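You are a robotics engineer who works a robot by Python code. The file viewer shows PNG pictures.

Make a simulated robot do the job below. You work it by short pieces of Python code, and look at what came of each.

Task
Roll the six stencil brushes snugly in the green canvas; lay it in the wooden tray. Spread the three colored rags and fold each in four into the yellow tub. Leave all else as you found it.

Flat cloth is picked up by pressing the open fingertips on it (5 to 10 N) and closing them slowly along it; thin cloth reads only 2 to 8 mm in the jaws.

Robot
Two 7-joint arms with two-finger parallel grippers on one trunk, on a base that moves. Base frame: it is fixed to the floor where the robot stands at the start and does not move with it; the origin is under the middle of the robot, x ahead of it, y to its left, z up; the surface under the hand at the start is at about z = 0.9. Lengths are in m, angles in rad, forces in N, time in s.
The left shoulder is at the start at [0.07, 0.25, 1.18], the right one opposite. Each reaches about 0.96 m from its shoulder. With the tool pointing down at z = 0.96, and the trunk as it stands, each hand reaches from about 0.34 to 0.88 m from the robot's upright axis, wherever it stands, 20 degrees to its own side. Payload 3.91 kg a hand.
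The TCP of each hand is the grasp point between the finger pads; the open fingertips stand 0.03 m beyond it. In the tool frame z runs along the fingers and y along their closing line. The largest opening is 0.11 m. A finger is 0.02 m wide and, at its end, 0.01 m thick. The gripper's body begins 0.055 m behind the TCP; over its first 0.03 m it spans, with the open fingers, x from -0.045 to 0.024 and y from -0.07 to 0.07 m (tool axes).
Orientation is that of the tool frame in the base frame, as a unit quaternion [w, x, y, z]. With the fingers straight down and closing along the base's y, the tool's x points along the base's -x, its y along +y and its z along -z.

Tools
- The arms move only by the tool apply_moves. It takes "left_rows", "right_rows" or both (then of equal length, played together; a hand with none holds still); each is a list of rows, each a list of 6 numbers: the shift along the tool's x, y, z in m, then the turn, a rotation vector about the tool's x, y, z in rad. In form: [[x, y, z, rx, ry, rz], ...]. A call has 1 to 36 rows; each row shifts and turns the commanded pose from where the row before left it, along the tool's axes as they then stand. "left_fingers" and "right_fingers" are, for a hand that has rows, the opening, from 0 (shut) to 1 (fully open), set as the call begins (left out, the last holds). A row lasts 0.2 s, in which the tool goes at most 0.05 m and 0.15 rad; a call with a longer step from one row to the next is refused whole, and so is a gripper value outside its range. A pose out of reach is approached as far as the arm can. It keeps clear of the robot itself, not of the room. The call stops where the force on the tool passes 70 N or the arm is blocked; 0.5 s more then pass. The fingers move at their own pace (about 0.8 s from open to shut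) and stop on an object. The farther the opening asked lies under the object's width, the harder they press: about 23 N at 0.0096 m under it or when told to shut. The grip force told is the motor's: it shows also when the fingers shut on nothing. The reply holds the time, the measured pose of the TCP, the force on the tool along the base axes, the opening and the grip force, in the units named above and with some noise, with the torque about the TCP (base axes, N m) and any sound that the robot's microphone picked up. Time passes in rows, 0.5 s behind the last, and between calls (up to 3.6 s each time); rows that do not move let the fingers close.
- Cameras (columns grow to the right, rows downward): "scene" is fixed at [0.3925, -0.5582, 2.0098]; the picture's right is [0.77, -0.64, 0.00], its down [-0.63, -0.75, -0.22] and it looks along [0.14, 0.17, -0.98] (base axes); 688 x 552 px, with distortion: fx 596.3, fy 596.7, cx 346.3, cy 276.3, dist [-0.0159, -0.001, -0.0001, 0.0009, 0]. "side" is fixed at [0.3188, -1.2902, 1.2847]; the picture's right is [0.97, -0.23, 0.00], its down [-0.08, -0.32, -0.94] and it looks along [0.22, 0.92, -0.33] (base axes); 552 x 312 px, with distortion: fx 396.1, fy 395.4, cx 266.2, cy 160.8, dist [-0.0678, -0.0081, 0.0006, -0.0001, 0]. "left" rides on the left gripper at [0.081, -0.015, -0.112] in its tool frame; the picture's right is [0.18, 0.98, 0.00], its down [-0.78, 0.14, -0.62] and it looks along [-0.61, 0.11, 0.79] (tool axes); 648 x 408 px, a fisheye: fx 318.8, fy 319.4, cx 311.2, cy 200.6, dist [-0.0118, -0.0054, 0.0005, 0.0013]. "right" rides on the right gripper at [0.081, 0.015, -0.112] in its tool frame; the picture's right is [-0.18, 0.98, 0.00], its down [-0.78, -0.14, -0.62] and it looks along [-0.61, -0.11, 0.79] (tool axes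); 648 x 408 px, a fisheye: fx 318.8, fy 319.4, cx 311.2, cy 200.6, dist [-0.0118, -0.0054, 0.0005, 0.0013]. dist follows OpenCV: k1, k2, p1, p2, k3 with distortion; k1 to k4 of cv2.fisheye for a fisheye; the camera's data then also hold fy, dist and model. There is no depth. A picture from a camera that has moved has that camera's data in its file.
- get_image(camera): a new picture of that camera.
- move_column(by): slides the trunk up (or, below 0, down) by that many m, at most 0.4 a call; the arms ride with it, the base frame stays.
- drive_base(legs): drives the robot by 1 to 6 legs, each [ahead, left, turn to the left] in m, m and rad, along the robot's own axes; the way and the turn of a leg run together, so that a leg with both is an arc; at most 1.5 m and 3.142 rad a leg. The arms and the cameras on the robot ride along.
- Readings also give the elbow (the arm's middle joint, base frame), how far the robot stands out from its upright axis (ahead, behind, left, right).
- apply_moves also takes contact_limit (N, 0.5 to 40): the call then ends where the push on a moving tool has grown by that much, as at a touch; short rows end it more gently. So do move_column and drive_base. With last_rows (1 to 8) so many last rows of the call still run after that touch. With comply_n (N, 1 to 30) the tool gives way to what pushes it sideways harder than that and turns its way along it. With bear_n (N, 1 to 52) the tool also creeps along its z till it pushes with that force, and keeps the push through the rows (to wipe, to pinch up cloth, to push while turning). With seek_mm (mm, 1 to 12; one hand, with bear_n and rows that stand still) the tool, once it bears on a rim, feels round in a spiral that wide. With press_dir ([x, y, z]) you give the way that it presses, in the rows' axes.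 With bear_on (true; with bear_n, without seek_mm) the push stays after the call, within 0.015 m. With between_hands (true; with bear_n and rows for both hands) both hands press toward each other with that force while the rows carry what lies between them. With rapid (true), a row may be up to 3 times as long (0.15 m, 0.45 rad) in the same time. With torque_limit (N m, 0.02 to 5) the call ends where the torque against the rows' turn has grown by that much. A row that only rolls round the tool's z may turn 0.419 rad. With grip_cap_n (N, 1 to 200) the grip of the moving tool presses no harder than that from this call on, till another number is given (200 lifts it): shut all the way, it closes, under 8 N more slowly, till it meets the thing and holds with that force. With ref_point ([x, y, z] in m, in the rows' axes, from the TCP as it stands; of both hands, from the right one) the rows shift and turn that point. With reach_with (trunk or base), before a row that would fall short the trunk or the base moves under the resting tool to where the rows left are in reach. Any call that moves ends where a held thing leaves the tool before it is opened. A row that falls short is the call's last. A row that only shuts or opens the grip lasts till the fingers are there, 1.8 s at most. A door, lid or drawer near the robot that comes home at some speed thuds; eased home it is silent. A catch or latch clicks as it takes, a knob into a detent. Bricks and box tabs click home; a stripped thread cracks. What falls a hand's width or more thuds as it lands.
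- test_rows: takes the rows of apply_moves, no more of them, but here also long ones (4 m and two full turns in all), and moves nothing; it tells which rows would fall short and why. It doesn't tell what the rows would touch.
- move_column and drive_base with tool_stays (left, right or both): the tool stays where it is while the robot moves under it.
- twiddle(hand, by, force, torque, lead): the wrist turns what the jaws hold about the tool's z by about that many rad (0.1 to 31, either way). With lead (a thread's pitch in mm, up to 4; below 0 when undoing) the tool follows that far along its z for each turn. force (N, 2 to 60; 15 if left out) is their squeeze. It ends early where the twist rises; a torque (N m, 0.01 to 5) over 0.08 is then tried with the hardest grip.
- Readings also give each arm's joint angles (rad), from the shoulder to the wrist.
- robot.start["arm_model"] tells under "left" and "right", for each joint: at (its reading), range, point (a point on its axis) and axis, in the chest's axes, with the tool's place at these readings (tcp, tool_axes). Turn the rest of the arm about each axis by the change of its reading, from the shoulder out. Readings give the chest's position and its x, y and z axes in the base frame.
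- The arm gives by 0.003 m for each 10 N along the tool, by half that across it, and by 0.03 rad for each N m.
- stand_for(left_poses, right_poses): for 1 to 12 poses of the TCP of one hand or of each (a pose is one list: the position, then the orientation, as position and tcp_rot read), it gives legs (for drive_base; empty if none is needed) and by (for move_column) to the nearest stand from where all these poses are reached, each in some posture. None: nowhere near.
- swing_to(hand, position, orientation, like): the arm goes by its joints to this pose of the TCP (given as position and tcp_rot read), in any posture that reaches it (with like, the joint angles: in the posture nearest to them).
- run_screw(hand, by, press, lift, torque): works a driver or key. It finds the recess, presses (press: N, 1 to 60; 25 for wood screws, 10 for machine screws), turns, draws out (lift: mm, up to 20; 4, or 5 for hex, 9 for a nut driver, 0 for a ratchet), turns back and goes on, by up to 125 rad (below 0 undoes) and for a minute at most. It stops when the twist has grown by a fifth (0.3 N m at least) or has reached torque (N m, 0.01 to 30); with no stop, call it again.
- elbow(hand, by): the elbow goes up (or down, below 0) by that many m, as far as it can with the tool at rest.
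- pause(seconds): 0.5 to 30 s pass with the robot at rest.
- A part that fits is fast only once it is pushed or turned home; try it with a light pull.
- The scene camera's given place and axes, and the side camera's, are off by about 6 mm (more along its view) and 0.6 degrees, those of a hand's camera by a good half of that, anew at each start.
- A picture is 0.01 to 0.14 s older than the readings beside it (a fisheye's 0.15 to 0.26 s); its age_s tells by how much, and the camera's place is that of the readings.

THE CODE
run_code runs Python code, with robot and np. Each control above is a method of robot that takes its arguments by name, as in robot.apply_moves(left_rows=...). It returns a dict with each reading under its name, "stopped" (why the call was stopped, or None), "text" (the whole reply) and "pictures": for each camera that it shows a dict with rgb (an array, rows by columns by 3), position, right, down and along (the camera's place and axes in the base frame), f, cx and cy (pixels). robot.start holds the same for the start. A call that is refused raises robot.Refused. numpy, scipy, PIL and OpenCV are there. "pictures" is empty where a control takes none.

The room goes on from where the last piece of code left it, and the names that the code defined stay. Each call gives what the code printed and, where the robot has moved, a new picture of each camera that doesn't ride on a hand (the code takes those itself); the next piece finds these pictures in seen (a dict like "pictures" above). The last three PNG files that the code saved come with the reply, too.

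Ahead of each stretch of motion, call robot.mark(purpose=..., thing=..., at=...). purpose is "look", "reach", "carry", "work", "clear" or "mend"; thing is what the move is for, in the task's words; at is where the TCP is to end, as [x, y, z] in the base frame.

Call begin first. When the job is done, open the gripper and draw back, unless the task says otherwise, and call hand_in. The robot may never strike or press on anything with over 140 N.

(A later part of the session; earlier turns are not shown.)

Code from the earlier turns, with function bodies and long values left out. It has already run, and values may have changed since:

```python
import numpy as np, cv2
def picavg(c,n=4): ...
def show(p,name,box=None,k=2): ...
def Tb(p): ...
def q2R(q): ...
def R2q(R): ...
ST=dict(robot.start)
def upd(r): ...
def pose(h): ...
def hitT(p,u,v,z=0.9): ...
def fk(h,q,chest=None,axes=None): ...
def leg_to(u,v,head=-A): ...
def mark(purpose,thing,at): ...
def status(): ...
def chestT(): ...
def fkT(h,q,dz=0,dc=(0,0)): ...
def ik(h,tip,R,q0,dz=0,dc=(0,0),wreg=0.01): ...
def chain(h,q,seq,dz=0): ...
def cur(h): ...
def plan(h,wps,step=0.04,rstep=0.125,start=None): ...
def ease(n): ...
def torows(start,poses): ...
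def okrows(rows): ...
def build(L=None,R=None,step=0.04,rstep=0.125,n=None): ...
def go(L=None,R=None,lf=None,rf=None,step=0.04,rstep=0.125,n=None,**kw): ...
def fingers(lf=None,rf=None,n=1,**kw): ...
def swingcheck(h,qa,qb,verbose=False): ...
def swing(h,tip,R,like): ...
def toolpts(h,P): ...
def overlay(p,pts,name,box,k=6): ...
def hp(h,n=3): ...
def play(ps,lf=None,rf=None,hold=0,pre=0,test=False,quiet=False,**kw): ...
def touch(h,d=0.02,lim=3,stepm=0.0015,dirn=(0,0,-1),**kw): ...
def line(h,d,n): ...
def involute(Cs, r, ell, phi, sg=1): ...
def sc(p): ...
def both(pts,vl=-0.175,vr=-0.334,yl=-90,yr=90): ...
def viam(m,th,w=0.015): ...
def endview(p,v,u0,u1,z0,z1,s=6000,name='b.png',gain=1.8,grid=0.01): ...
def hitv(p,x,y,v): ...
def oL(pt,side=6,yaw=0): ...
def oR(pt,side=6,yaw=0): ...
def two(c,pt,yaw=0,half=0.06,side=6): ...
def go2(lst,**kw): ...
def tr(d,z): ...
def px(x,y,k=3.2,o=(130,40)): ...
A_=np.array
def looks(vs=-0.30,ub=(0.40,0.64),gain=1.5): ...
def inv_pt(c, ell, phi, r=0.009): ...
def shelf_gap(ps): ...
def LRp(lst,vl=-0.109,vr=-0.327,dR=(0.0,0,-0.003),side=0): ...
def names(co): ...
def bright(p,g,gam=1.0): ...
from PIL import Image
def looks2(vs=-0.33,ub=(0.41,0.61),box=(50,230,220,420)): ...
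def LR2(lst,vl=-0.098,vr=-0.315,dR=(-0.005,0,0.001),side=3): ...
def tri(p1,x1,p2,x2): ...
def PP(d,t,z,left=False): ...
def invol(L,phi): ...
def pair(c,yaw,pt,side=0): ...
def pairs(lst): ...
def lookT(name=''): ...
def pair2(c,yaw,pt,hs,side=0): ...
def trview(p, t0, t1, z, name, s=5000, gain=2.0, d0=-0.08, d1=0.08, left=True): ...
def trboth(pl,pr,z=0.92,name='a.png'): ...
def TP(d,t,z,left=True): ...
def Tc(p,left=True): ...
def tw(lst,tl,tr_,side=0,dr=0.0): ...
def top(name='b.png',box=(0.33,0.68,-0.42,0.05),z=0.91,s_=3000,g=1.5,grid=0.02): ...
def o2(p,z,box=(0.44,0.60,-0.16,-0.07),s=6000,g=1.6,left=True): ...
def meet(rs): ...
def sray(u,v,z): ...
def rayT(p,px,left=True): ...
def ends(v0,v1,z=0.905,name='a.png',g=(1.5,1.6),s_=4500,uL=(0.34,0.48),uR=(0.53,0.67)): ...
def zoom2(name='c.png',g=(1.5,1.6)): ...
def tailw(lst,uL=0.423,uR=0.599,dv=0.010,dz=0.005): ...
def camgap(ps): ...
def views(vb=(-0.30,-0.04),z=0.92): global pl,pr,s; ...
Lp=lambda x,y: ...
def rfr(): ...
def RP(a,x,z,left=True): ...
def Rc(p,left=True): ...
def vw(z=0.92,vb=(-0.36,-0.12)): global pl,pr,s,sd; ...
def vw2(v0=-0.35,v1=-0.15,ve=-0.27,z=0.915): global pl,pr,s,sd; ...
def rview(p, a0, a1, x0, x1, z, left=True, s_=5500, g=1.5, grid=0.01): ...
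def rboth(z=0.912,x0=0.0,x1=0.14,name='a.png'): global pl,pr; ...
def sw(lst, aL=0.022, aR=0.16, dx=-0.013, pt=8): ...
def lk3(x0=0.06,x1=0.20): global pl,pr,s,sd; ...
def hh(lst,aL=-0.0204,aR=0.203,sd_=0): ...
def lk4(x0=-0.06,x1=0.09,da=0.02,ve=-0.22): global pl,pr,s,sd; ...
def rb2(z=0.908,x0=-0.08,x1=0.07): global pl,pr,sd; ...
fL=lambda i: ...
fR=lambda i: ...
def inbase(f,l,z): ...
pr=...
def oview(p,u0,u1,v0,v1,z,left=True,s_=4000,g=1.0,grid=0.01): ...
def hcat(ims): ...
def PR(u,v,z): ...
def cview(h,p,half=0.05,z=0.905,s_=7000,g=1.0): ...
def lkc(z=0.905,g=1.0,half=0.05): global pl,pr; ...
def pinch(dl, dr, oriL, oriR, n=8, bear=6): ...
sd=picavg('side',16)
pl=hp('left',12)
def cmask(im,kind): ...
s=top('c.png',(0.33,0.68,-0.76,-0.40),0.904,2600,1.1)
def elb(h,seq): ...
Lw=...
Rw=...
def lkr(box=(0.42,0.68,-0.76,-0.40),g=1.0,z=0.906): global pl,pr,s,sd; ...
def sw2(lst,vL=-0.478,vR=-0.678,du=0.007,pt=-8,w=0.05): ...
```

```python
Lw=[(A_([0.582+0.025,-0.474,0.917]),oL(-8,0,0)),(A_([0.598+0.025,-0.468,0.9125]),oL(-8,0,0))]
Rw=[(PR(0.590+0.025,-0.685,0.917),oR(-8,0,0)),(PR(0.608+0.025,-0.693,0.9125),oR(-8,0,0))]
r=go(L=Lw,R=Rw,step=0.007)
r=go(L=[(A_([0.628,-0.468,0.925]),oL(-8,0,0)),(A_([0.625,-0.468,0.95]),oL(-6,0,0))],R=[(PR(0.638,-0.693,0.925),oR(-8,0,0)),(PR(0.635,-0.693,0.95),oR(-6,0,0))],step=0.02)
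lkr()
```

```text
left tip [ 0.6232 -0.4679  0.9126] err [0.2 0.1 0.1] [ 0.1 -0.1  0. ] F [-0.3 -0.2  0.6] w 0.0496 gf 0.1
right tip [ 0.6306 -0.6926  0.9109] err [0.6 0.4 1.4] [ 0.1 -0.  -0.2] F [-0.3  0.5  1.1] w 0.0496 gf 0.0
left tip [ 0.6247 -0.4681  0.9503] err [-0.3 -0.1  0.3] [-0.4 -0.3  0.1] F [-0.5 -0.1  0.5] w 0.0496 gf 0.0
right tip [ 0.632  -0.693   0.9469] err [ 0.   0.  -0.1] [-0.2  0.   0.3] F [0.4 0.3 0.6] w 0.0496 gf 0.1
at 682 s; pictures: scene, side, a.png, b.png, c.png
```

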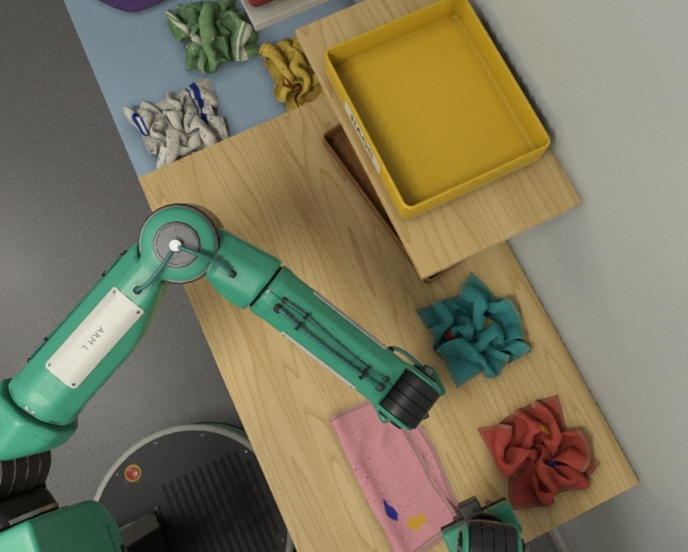

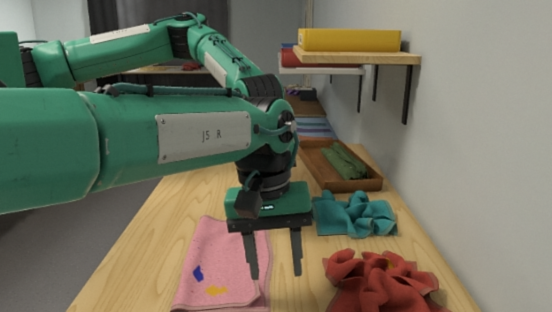

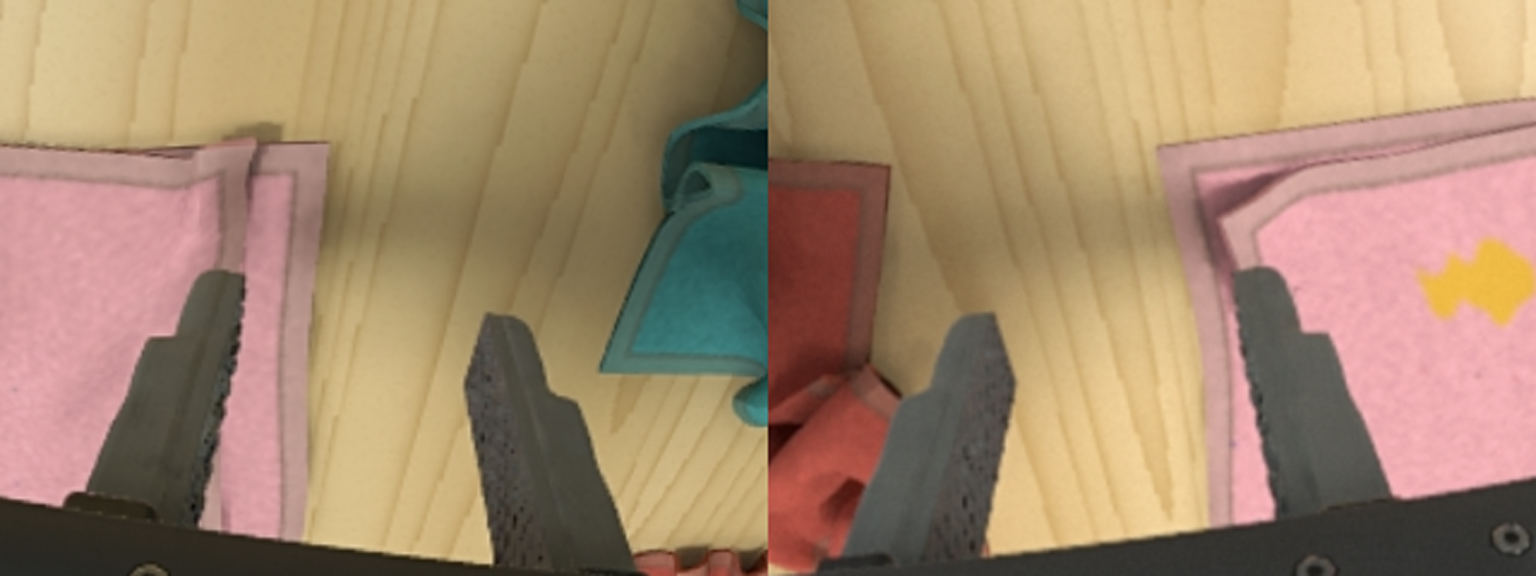

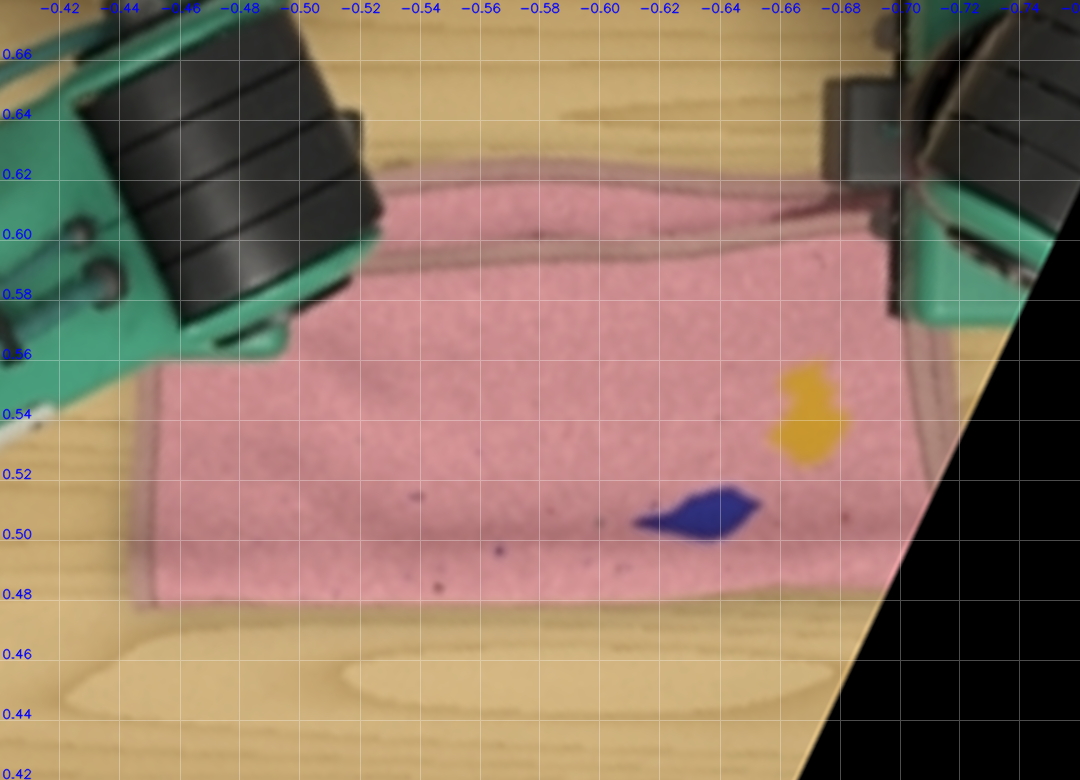

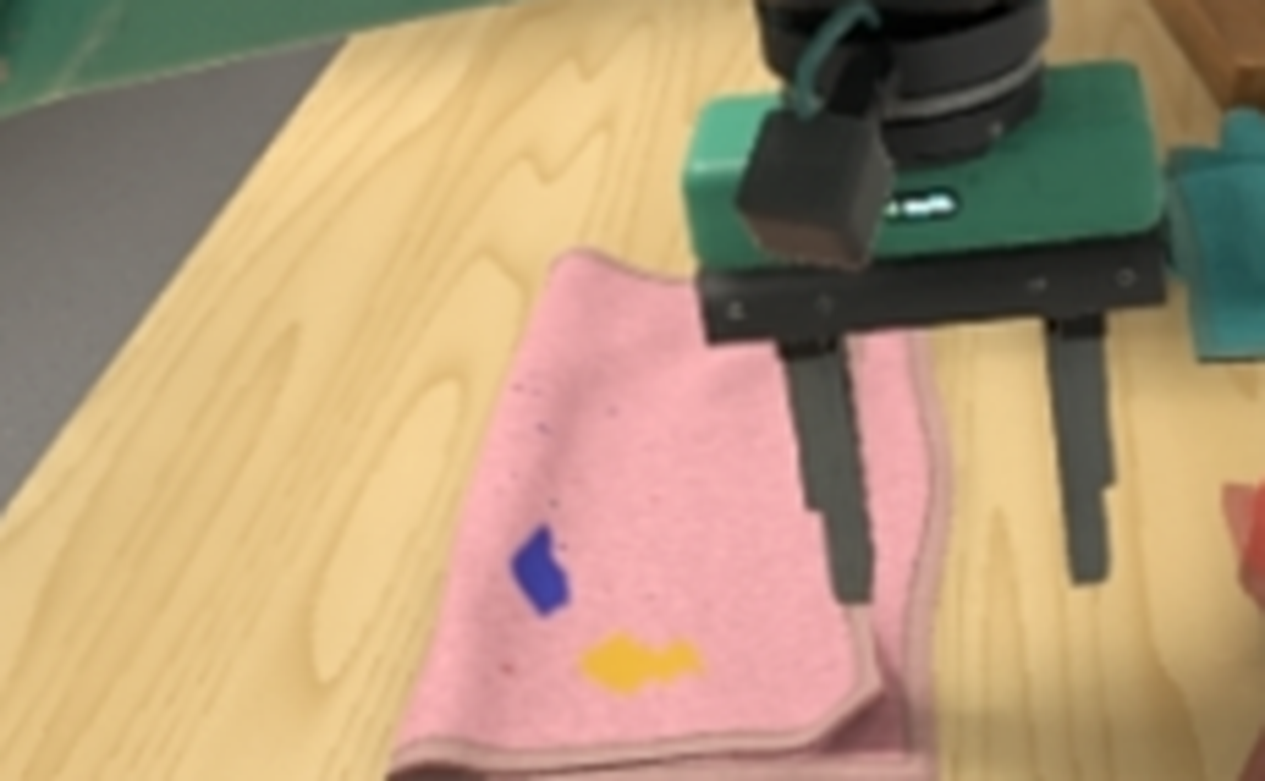

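```python
mark('work','pink rag: bring the edges together',A_([0.62,-0.475,0.91]))
r=go(L=[(A_([0.606,-0.478,0.925]),oL(-8,0,0)),(A_([0.602,-0.48,0.9098]),oL(-8,0,0))],R=[(PR(0.616,-0.680,0.925),oR(-8,0,0)),(PR(0.612,-0.675,0.9102),oR(-8,0,0))],step=0.015)
r=play({'left':line('left',(0.019,0,0),5),'right':line('right',(0.014,0,0),5)},bear_n=1.2)
lkr()
```

```text
left tip [ 0.6022 -0.4798  0.9099] err [0.2 0.2 0.1] [0.3 0.1 0. ] F [-0.3 -0.3  1.2] w 0.0496 gf 0.2
right tip [ 0.609  -0.6748  0.9078] err [0.  0.2 0.6] [ 0.1 -0.  -0.2] F [0.1 0.4 1. ] w 0.0496 gf 0.1
left tip [ 0.6217 -0.4797  0.9105] err [0.5 0.1 0.6] [0.1 0.1 0. ] F [-0.3  0.   0.5] w 0.0496 gf 0.0
right tip [ 0.623  -0.6746  0.9074] err [-0.1  0.2 -0.4] [0.1 0.1 0. ] F [-0.2  0.4  0.6] w 0.0496 gf 0.1
at 685 s; pictures: scene, side, a.png, b.png, c.png
```

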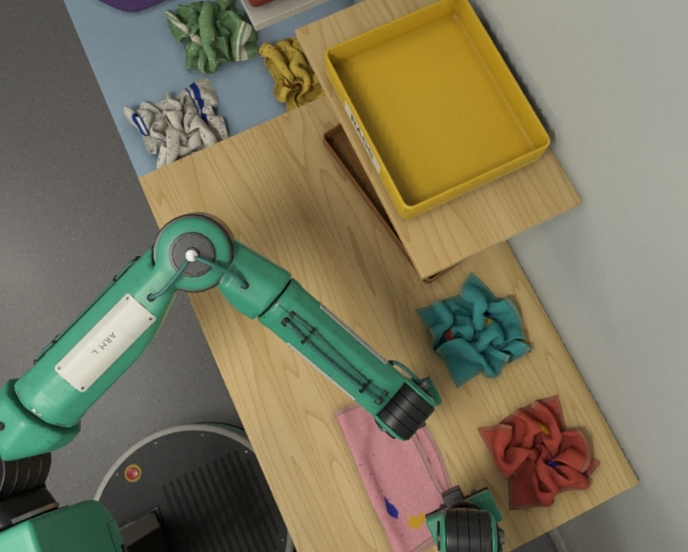

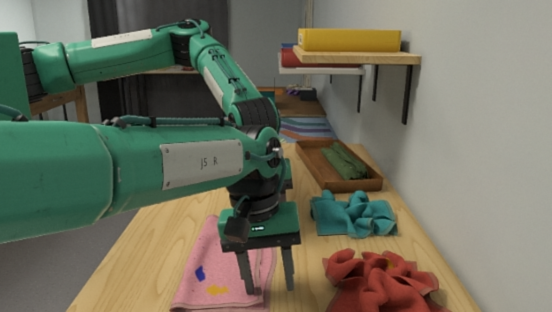

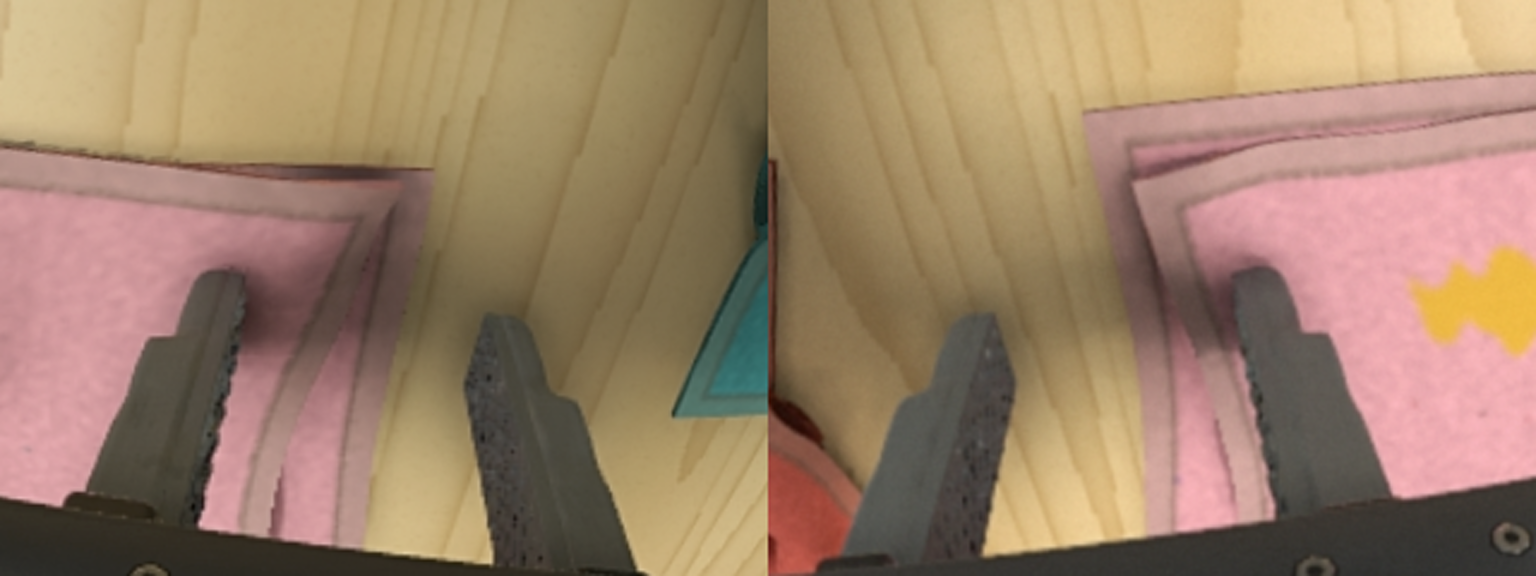

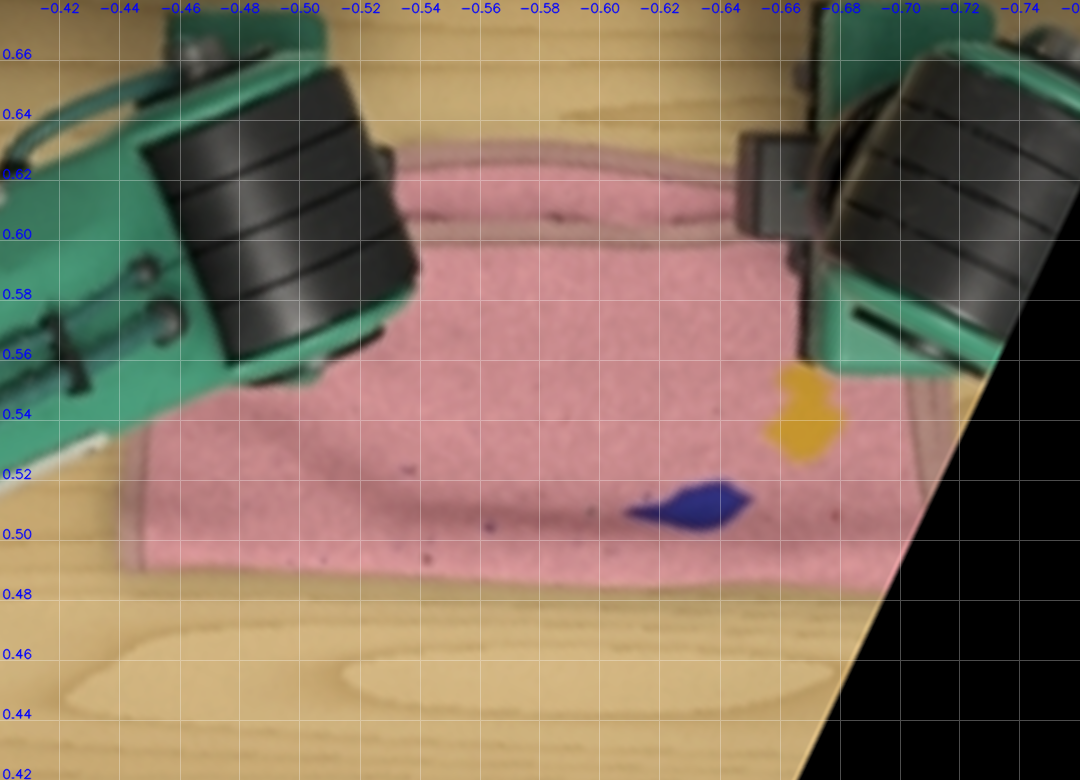

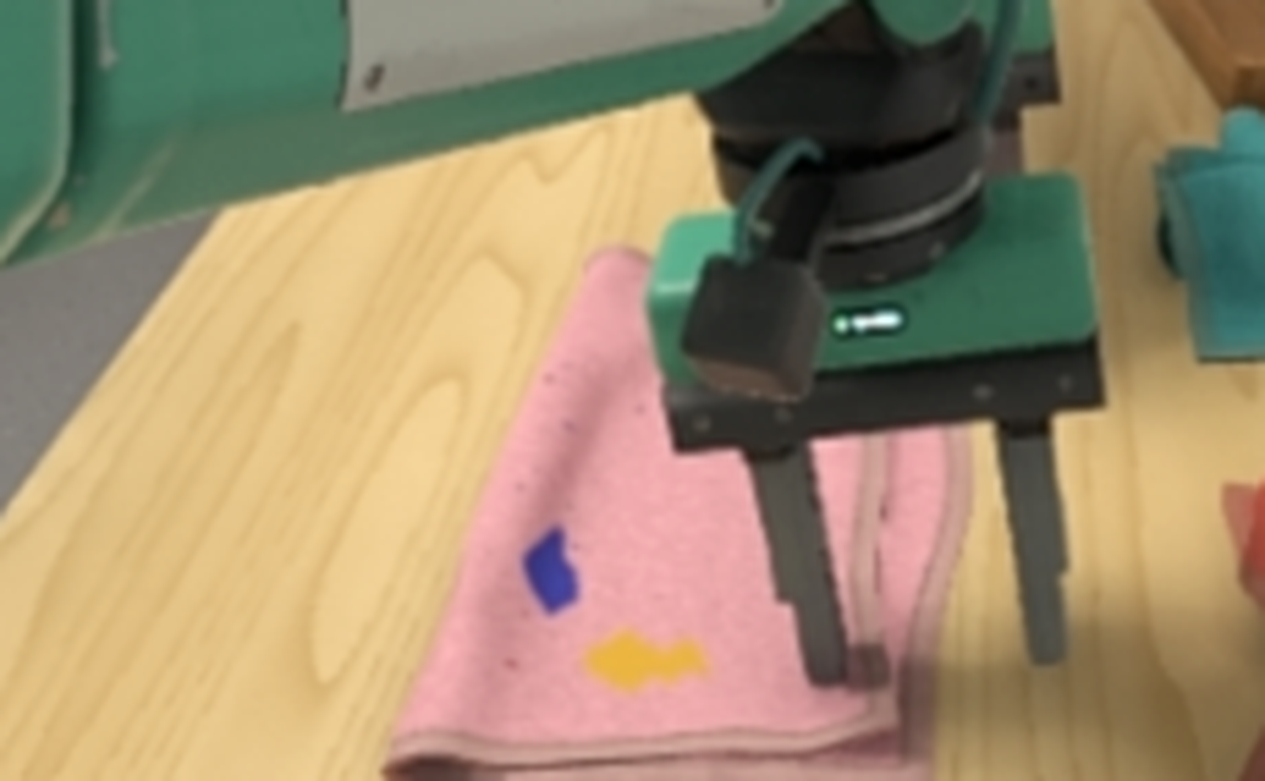

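```python
Lw=[(A_([0.618,-0.49,0.945]),oL(-5,0,5)),(A_([0.575,-0.55,0.96]),oL(0,0,60)),(A_([0.557,-0.576,0.935]),oL(0,0,88.5)),(A_([0.557,-0.576,0.908]),oL(0,0,88.5))]
Rw=[(PR(0.62,-0.69,0.95),oR(-8,0,0)),(PR(0.59,-0.77,1.0),oR(-6,6,0)),(PR(0.56,-0.80,1.02),oR(-5,8,0))]
elb('right',Rw); elb('left',Lw)
r=go(L=Lw,R=Rw,step=0.03,rstep=0.14,test=True)
if 'every row' in r['text']:
    mark('reach','pink rag: middle of the strip',Lw[-1][0])
    r=go(L=Lw,R=Rw,lf=0.056,step=0.03,rstep=0.14)
    r=play({'left':[cur('left')]*4},bear_n=7)
    print('torque',Tb(ST['left_ft_torque']).round(3))
    lkr()
```

```text
right [ 1.68  0.55 -1.78  1.64  1.53 -1.35 -0.48] 0.0 elb [ 0.39 -1.    1.22] wr [ 0.59 -0.69  1.16] dcam 0.3
right [ 1.73  0.8  -1.71  1.77  1.65 -1.38 -0.62] 0.0 elb [ 0.33 -1.08  1.23] wr [ 0.56 -0.79  1.21] dcam 0.31
right [ 1.76  0.91 -1.69  1.85  1.71 -1.4  -0.66] 0.0 elb [ 0.3  -1.11  1.23] wr [ 0.54 -0.83  1.23] dcam 0.34
left [ 1.8   0.37 -1.95  1.54  1.71 -1.26 -0.35] 0.0 elb [ 0.42 -0.18  1.26] wr [ 0.6  -0.49  1.16] dcam 1.01
left [ 1.86  0.25 -1.98  1.55  1.87 -1.26  0.67] 0.0 elb [ 0.43 -0.23  1.29] wr [ 0.58 -0.55  1.18] dcam 0.96
left [ 1.86  0.18 -2.04  1.56  1.89 -1.18  1.23] 0.0 elb [ 0.43 -0.25  1.29] wr [ 0.56 -0.58  1.16] dcam 0.94
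left [ 1.83  0.17 -2.06  1.55  1.86 -1.15  1.24] 0.0 elb [ 0.44 -0.26  1.28] wr [ 0.56 -0.58  1.13] dcam 0.93
every row is in reach
left tip [ 0.557  -0.5756  0.9075] err [-0.   0.4 -0.5] [ 0.  -0.2  0.1] F [-0.2 -0.3  0.5] w 0.0557 gf 0.0
right tip [ 0.5571 -0.8013  1.0171] err [ 0.1 -1.3  0.1] [-0.1  0.  -0.1] F [0.6 0.7 0.8] w 0.0496 gf 0.1
left tip [ 0.5569 -0.5753  0.9046] err [-0.1  0.3 -2.9] [-0.1 -0.  -0. ] F [-1.6  2.1  9.5] w 0.0557 gf 0.0
torque [ 0.039 -0.031 -0.02 ]
at 690 s; pictures: scene, side, a.png, b.png, c.png
```

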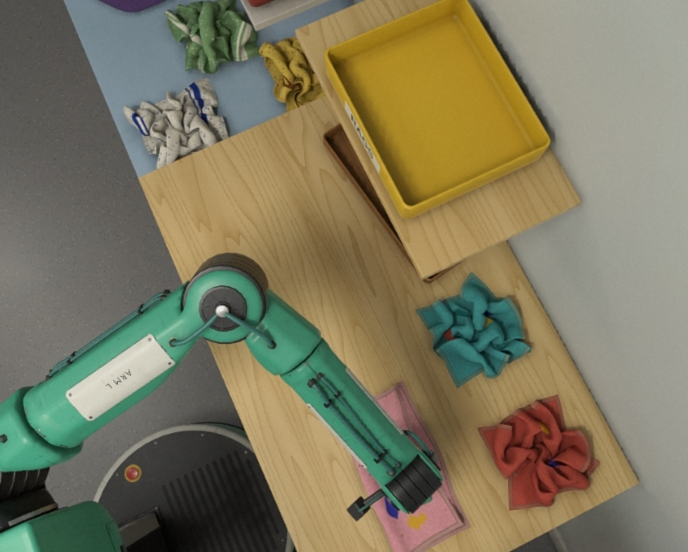

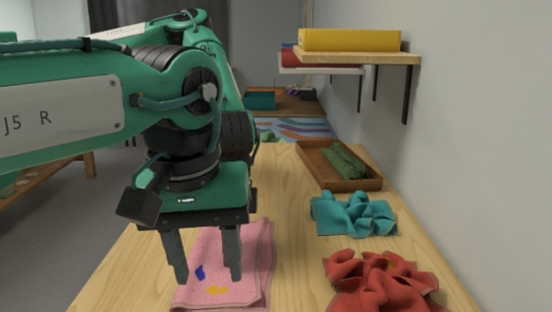

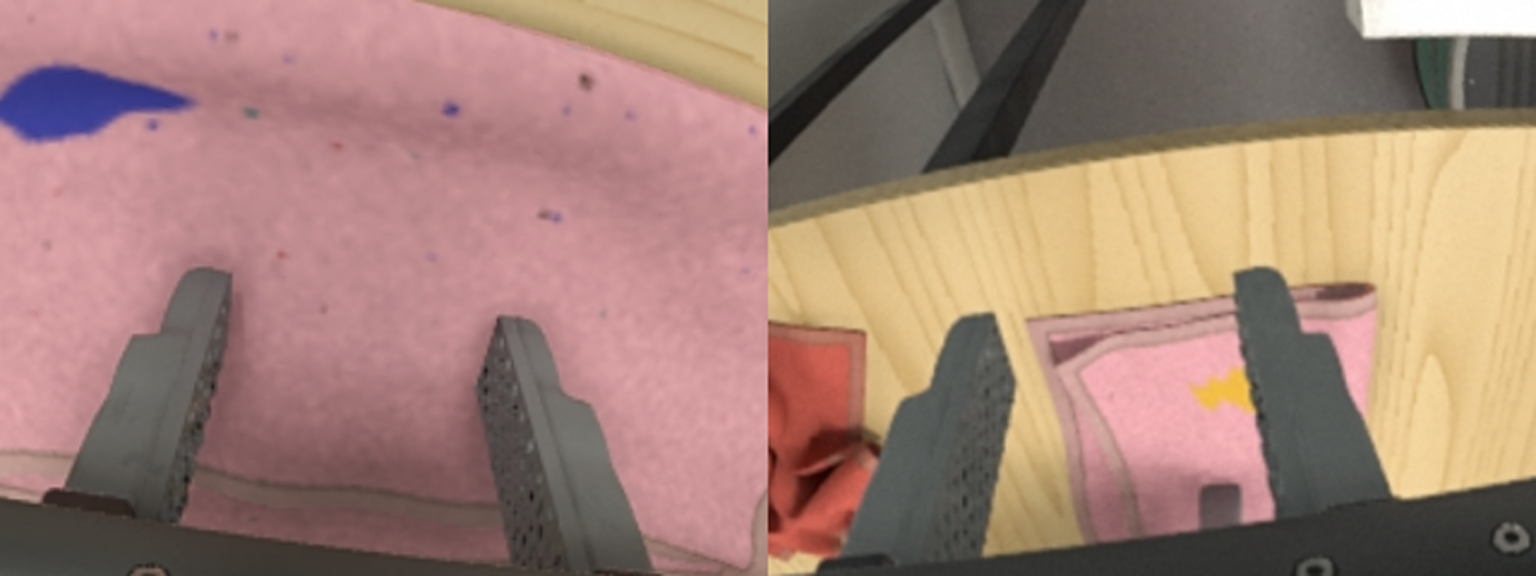

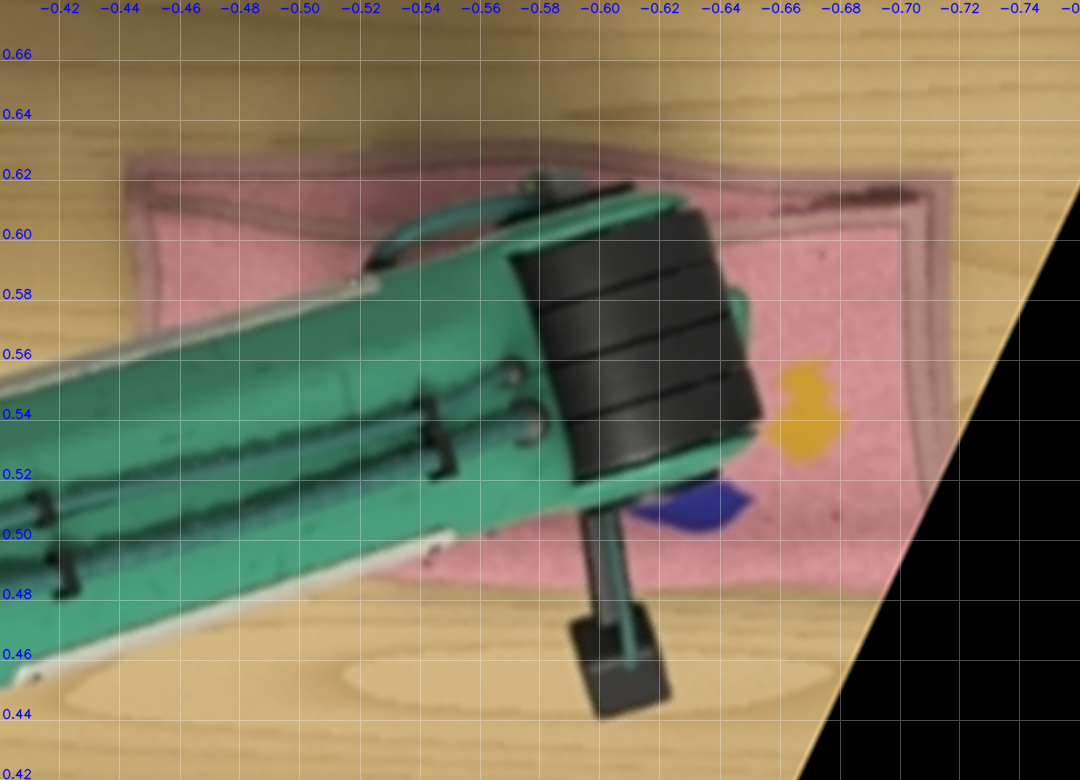

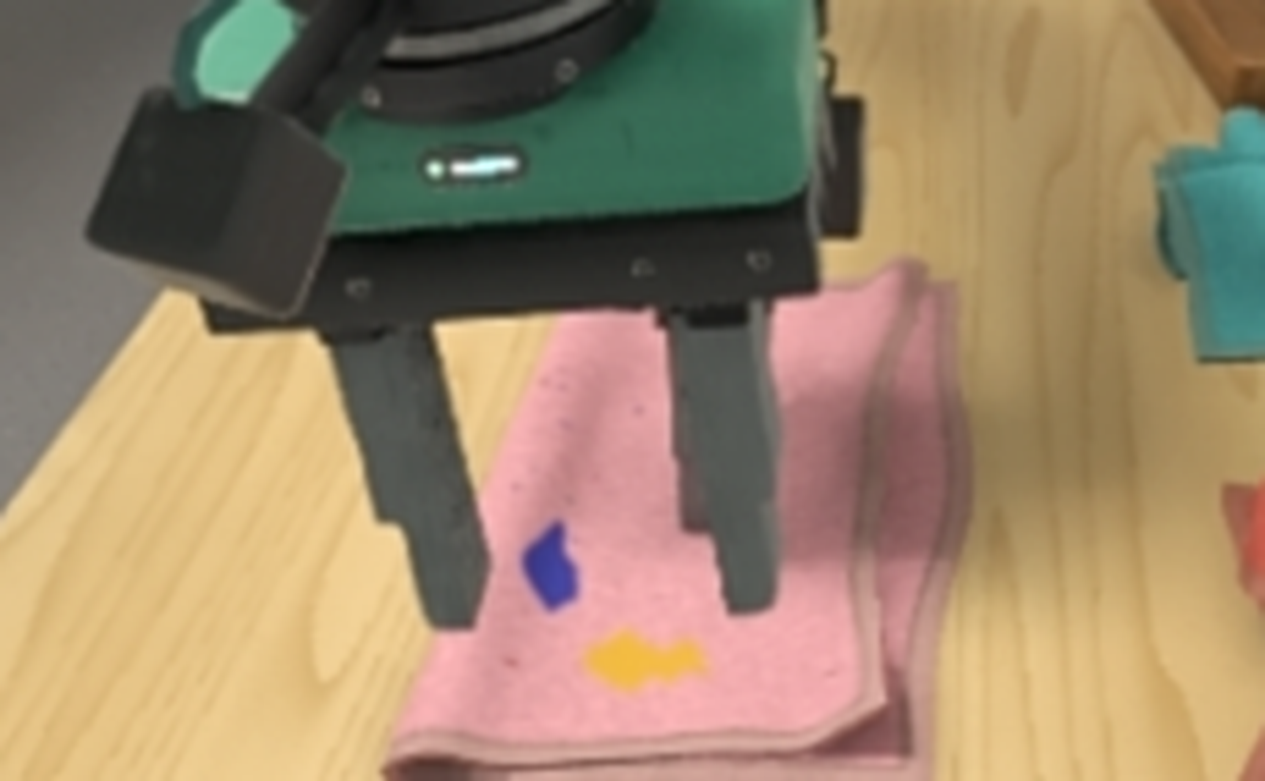

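```python
r=play({'left':[cur('left')]*21},lf=0,bear_n=6,grip_cap_n=7.8)
lkr()
```

```text
left tip [ 0.5568 -0.5752  0.9048] err [-0.1  0.1  0.2] [0.1 0.1 0.1] F [ 0.1 -1.5  4.7] w 0.0118 gf 7.2
at 698 s; pictures: scene, side, a.png, b.png, c.png
```

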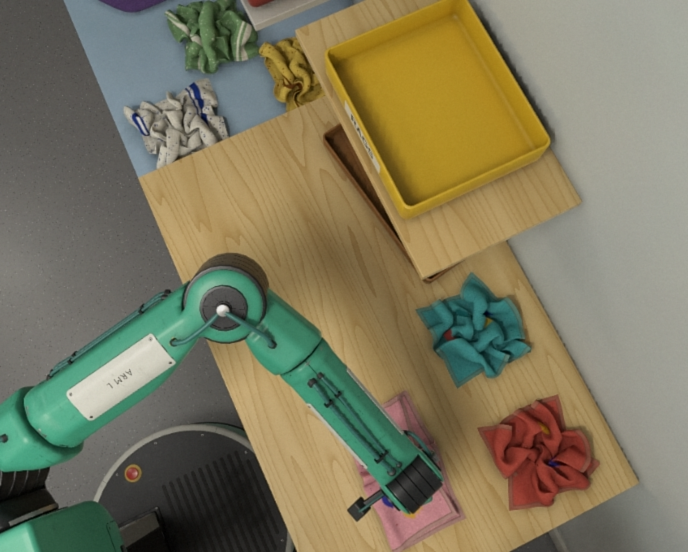

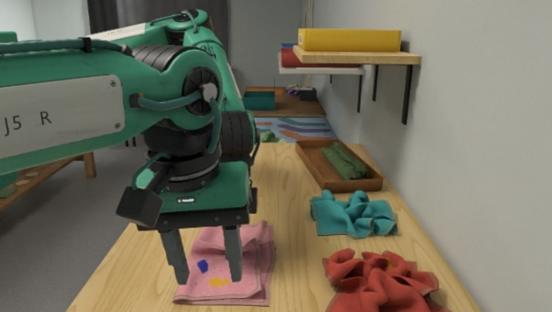

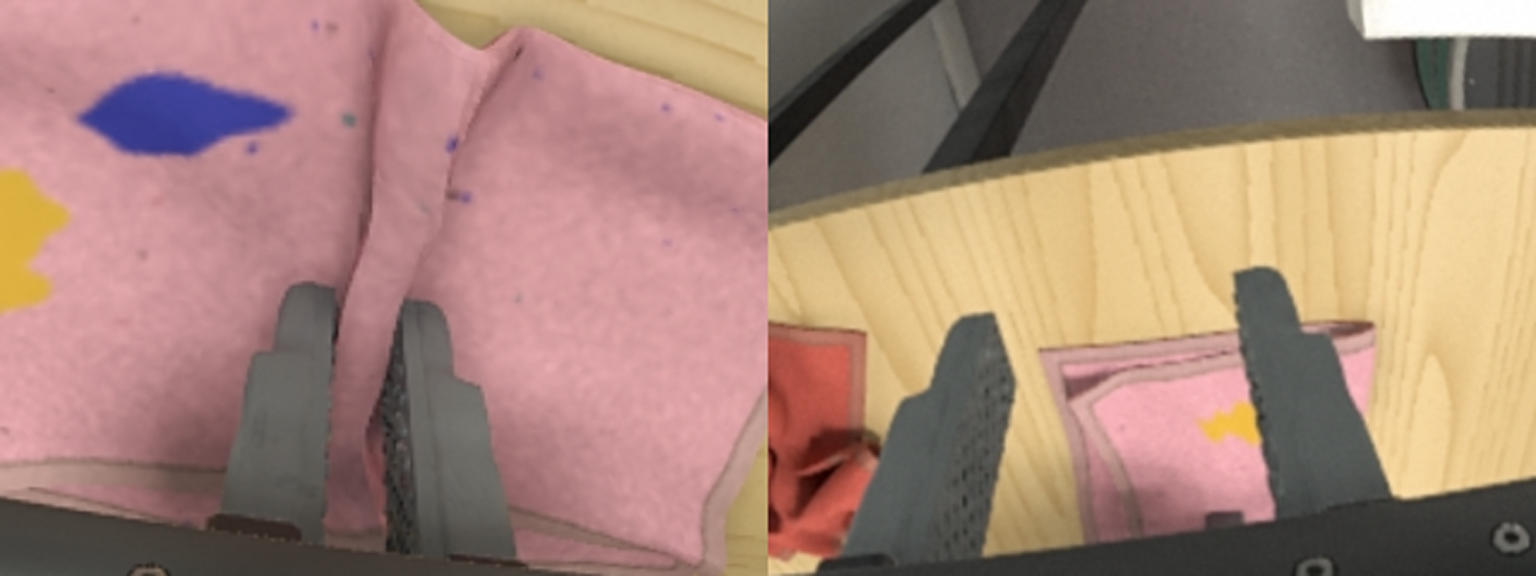

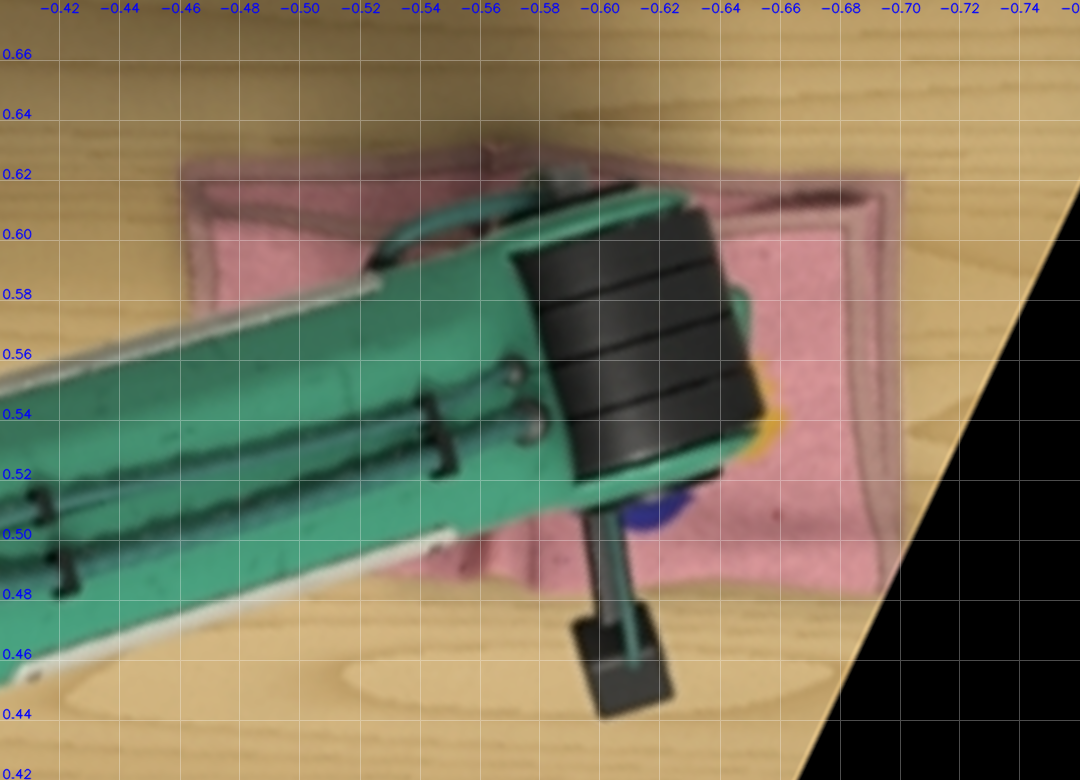

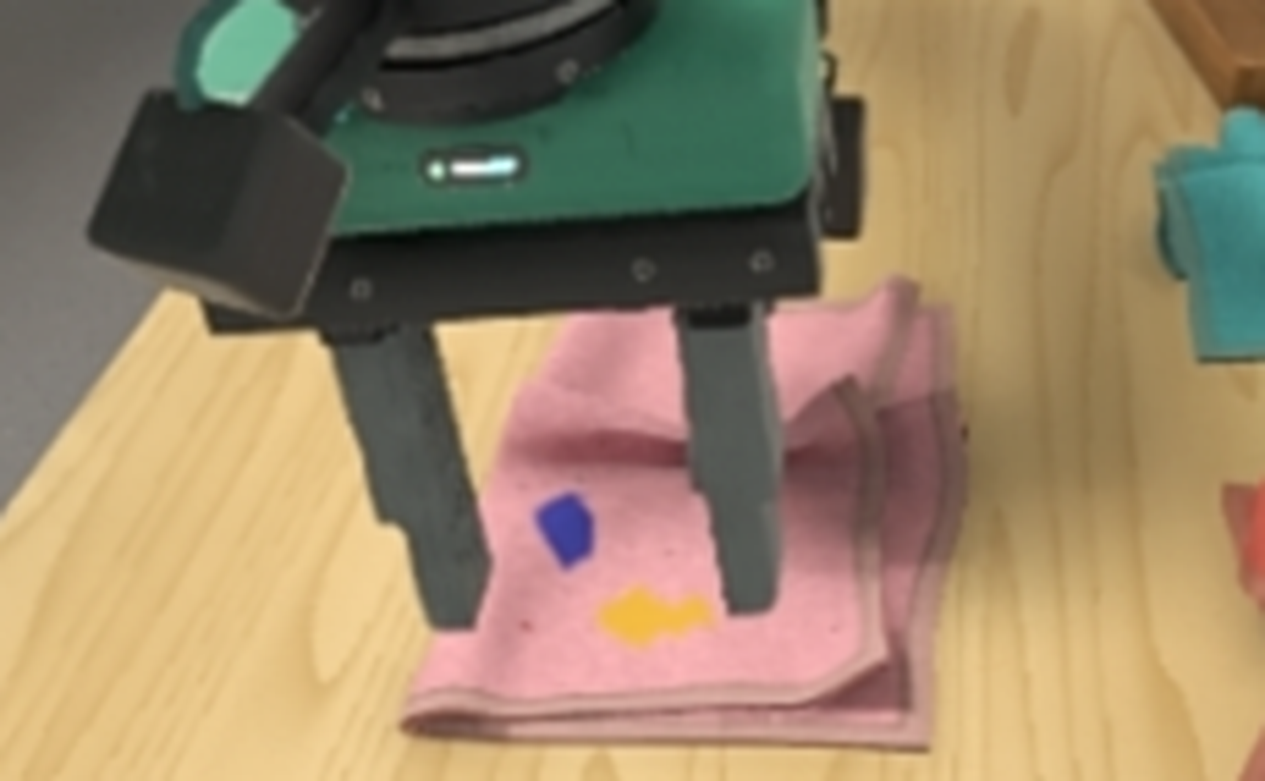

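```python
r=fingers(lf=0,n=2,grip_cap_n=20)
if ST['left_grip_width']>0.003:
    mark('work','pink rag: second fold, lifted by its middle',A_([0.557,-0.576,1.05]))
    r=go(L=[(A_([0.557,-0.576,1.05]),oL(0,0,88.5))],step=0.02)
pl=hp('left',5);pr=hp('right',5);sd=picavg('side',8)
Image.fromarray(np.hstack([pl['rgb'],pr['rgb']])).save('a.png')
show(bright(sd,1.2,0.9),'c.png',(100,130,330,312),5.5)
```

```text
left tip [ 0.5568 -0.5754  0.9048] err [-0.  -0.2  0. ] [0. 0. 0.] F [ 0.1 -1.6  4.7] w 0.0109 gf 16.4
left tip [ 0.557  -0.5757  1.0477] err [-0.   0.3 -2.3] [ 0.1 -0.1 -0.3] F [ 0.1 -0.2  0.3] w 0.0107 gf 15.8
at 701 s; pictures: scene, side, a.png, c.png
```

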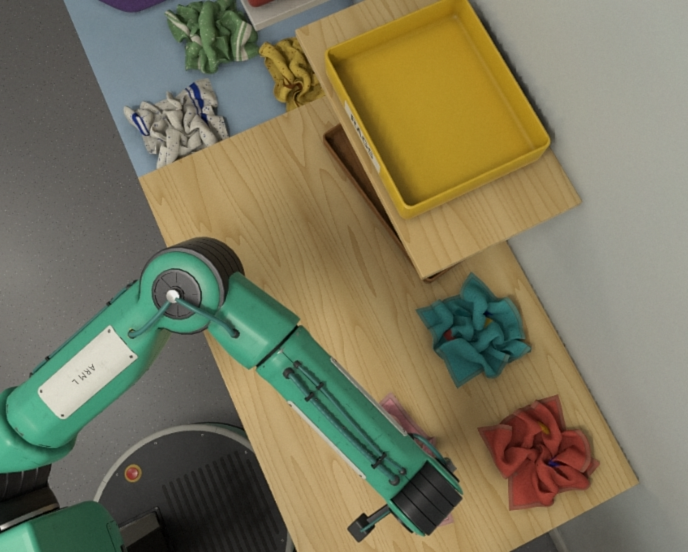

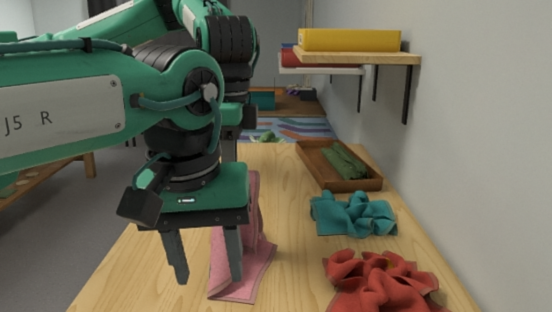

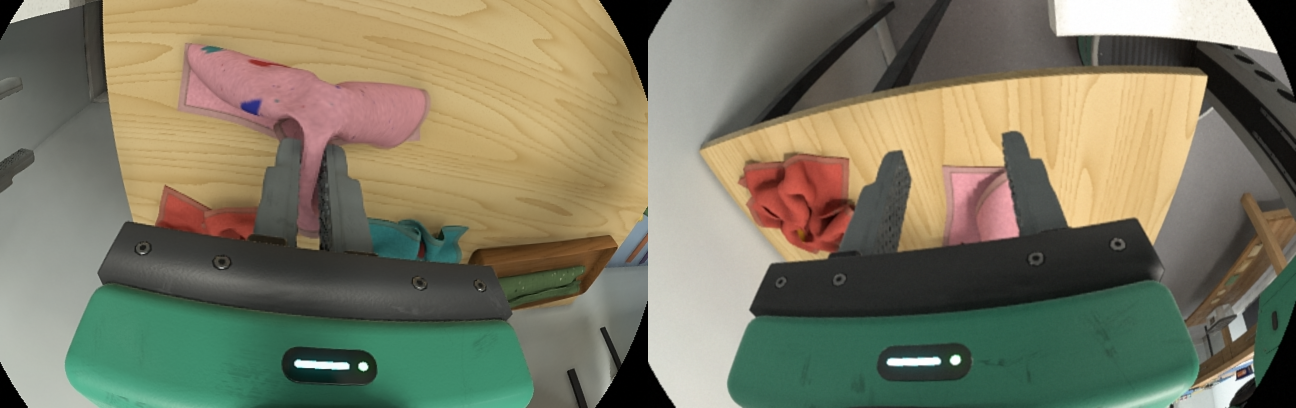

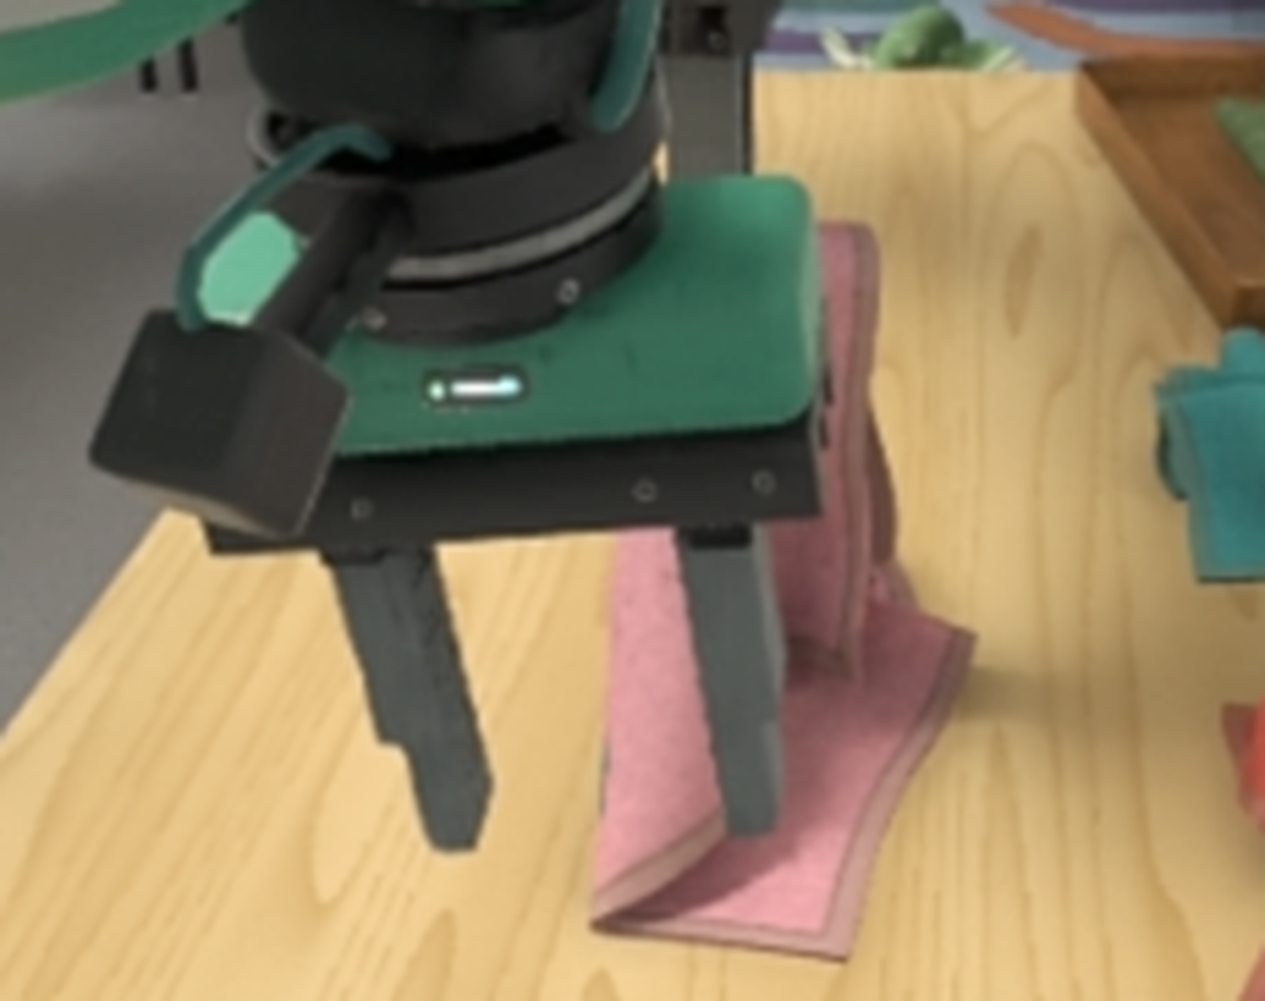

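```python
mark('mend','pink rag: lay it back down',A_([0.45,-0.576,0.93]))
r=go(L=[(A_([0.52,-0.576,1.02]),oL(0,0,88.5)),(A_([0.475,-0.576,0.97]),oL(0,0,88.5)),(A_([0.455,-0.576,0.932]),oL(0,0,88.5))],step=0.025)
r=fingers(lf=0.05,n=2,grip_cap_n=200)
Lw=[(A_([0.46,-0.57,0.975]),oL(0,0,85)),(A_([0.53,-0.50,1.0]),oL(0,0,35)),(A_([0.58,-0.47,0.99]),oL(-1,0,0))]
Rw=[(PR(0.56,-0.79,1.015),oR(-4,7,0)),(PR(0.565,-0.73,1.0),oR(-2,3,0)),(PR(0.57,-0.69,0.99),oR(0,0,0))]
mark('reach','pink rag: far corners',Lw[-1][0])
r=go(L=Lw,R=Rw,step=0.035,rstep=0.14)
def lkw(box=(0.36,0.70,-0.76,-0.40),z=0.905,g=1.0,s_=3200):
    global pl,pr,s,sd
    pl=hp('left',5);pr=hp('right',5); vm=(box[2]+box[3])/2
    Image.fromarray(hcat([oview(pl,box[0],box[1],vm,box[3],z,True,s_,g,0.02),oview(pr,box[0],box[1],box[2],vm,z,False,s_,g,0.02)])).save('a.png')
    s=top('b.png',box,z,2600,1.1)
    sd=picavg('side',8); show(bright(sd,1.2,0.9),'c.png',(100,170,330,312),5.5)
lkw()
```

```text
left tip [ 0.454  -0.5769  0.9315] err [-1.  -0.9 -0.5] [-0.3  0.2 -0.2] F [-0.3  0.   0.5] w 0.0107 gf 16.1
left tip [ 0.4544 -0.5766  0.9318] err [0.4 0.3 0.3] [0.  0.  0.5] F [-0.3 -0.2  0.5] w 0.0498 gf 0.1
left tip [ 0.5808 -0.4706  0.9907] err [ 0.8 -0.6  0.7] [-0.2 -0.2 -0.1] F [-0.2 -0.4  0.3] w 0.0498 gf 0.1
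right tip [ 0.567  -0.6887  0.9872] err [-0.   1.3  0.2] [ 0.1 -0.1  0.2] F [-0.1  0.4  0.8] w 0.0496 gf 0.1
at 708 s; pictures: scene, side, a.png, b.png, c.png
```

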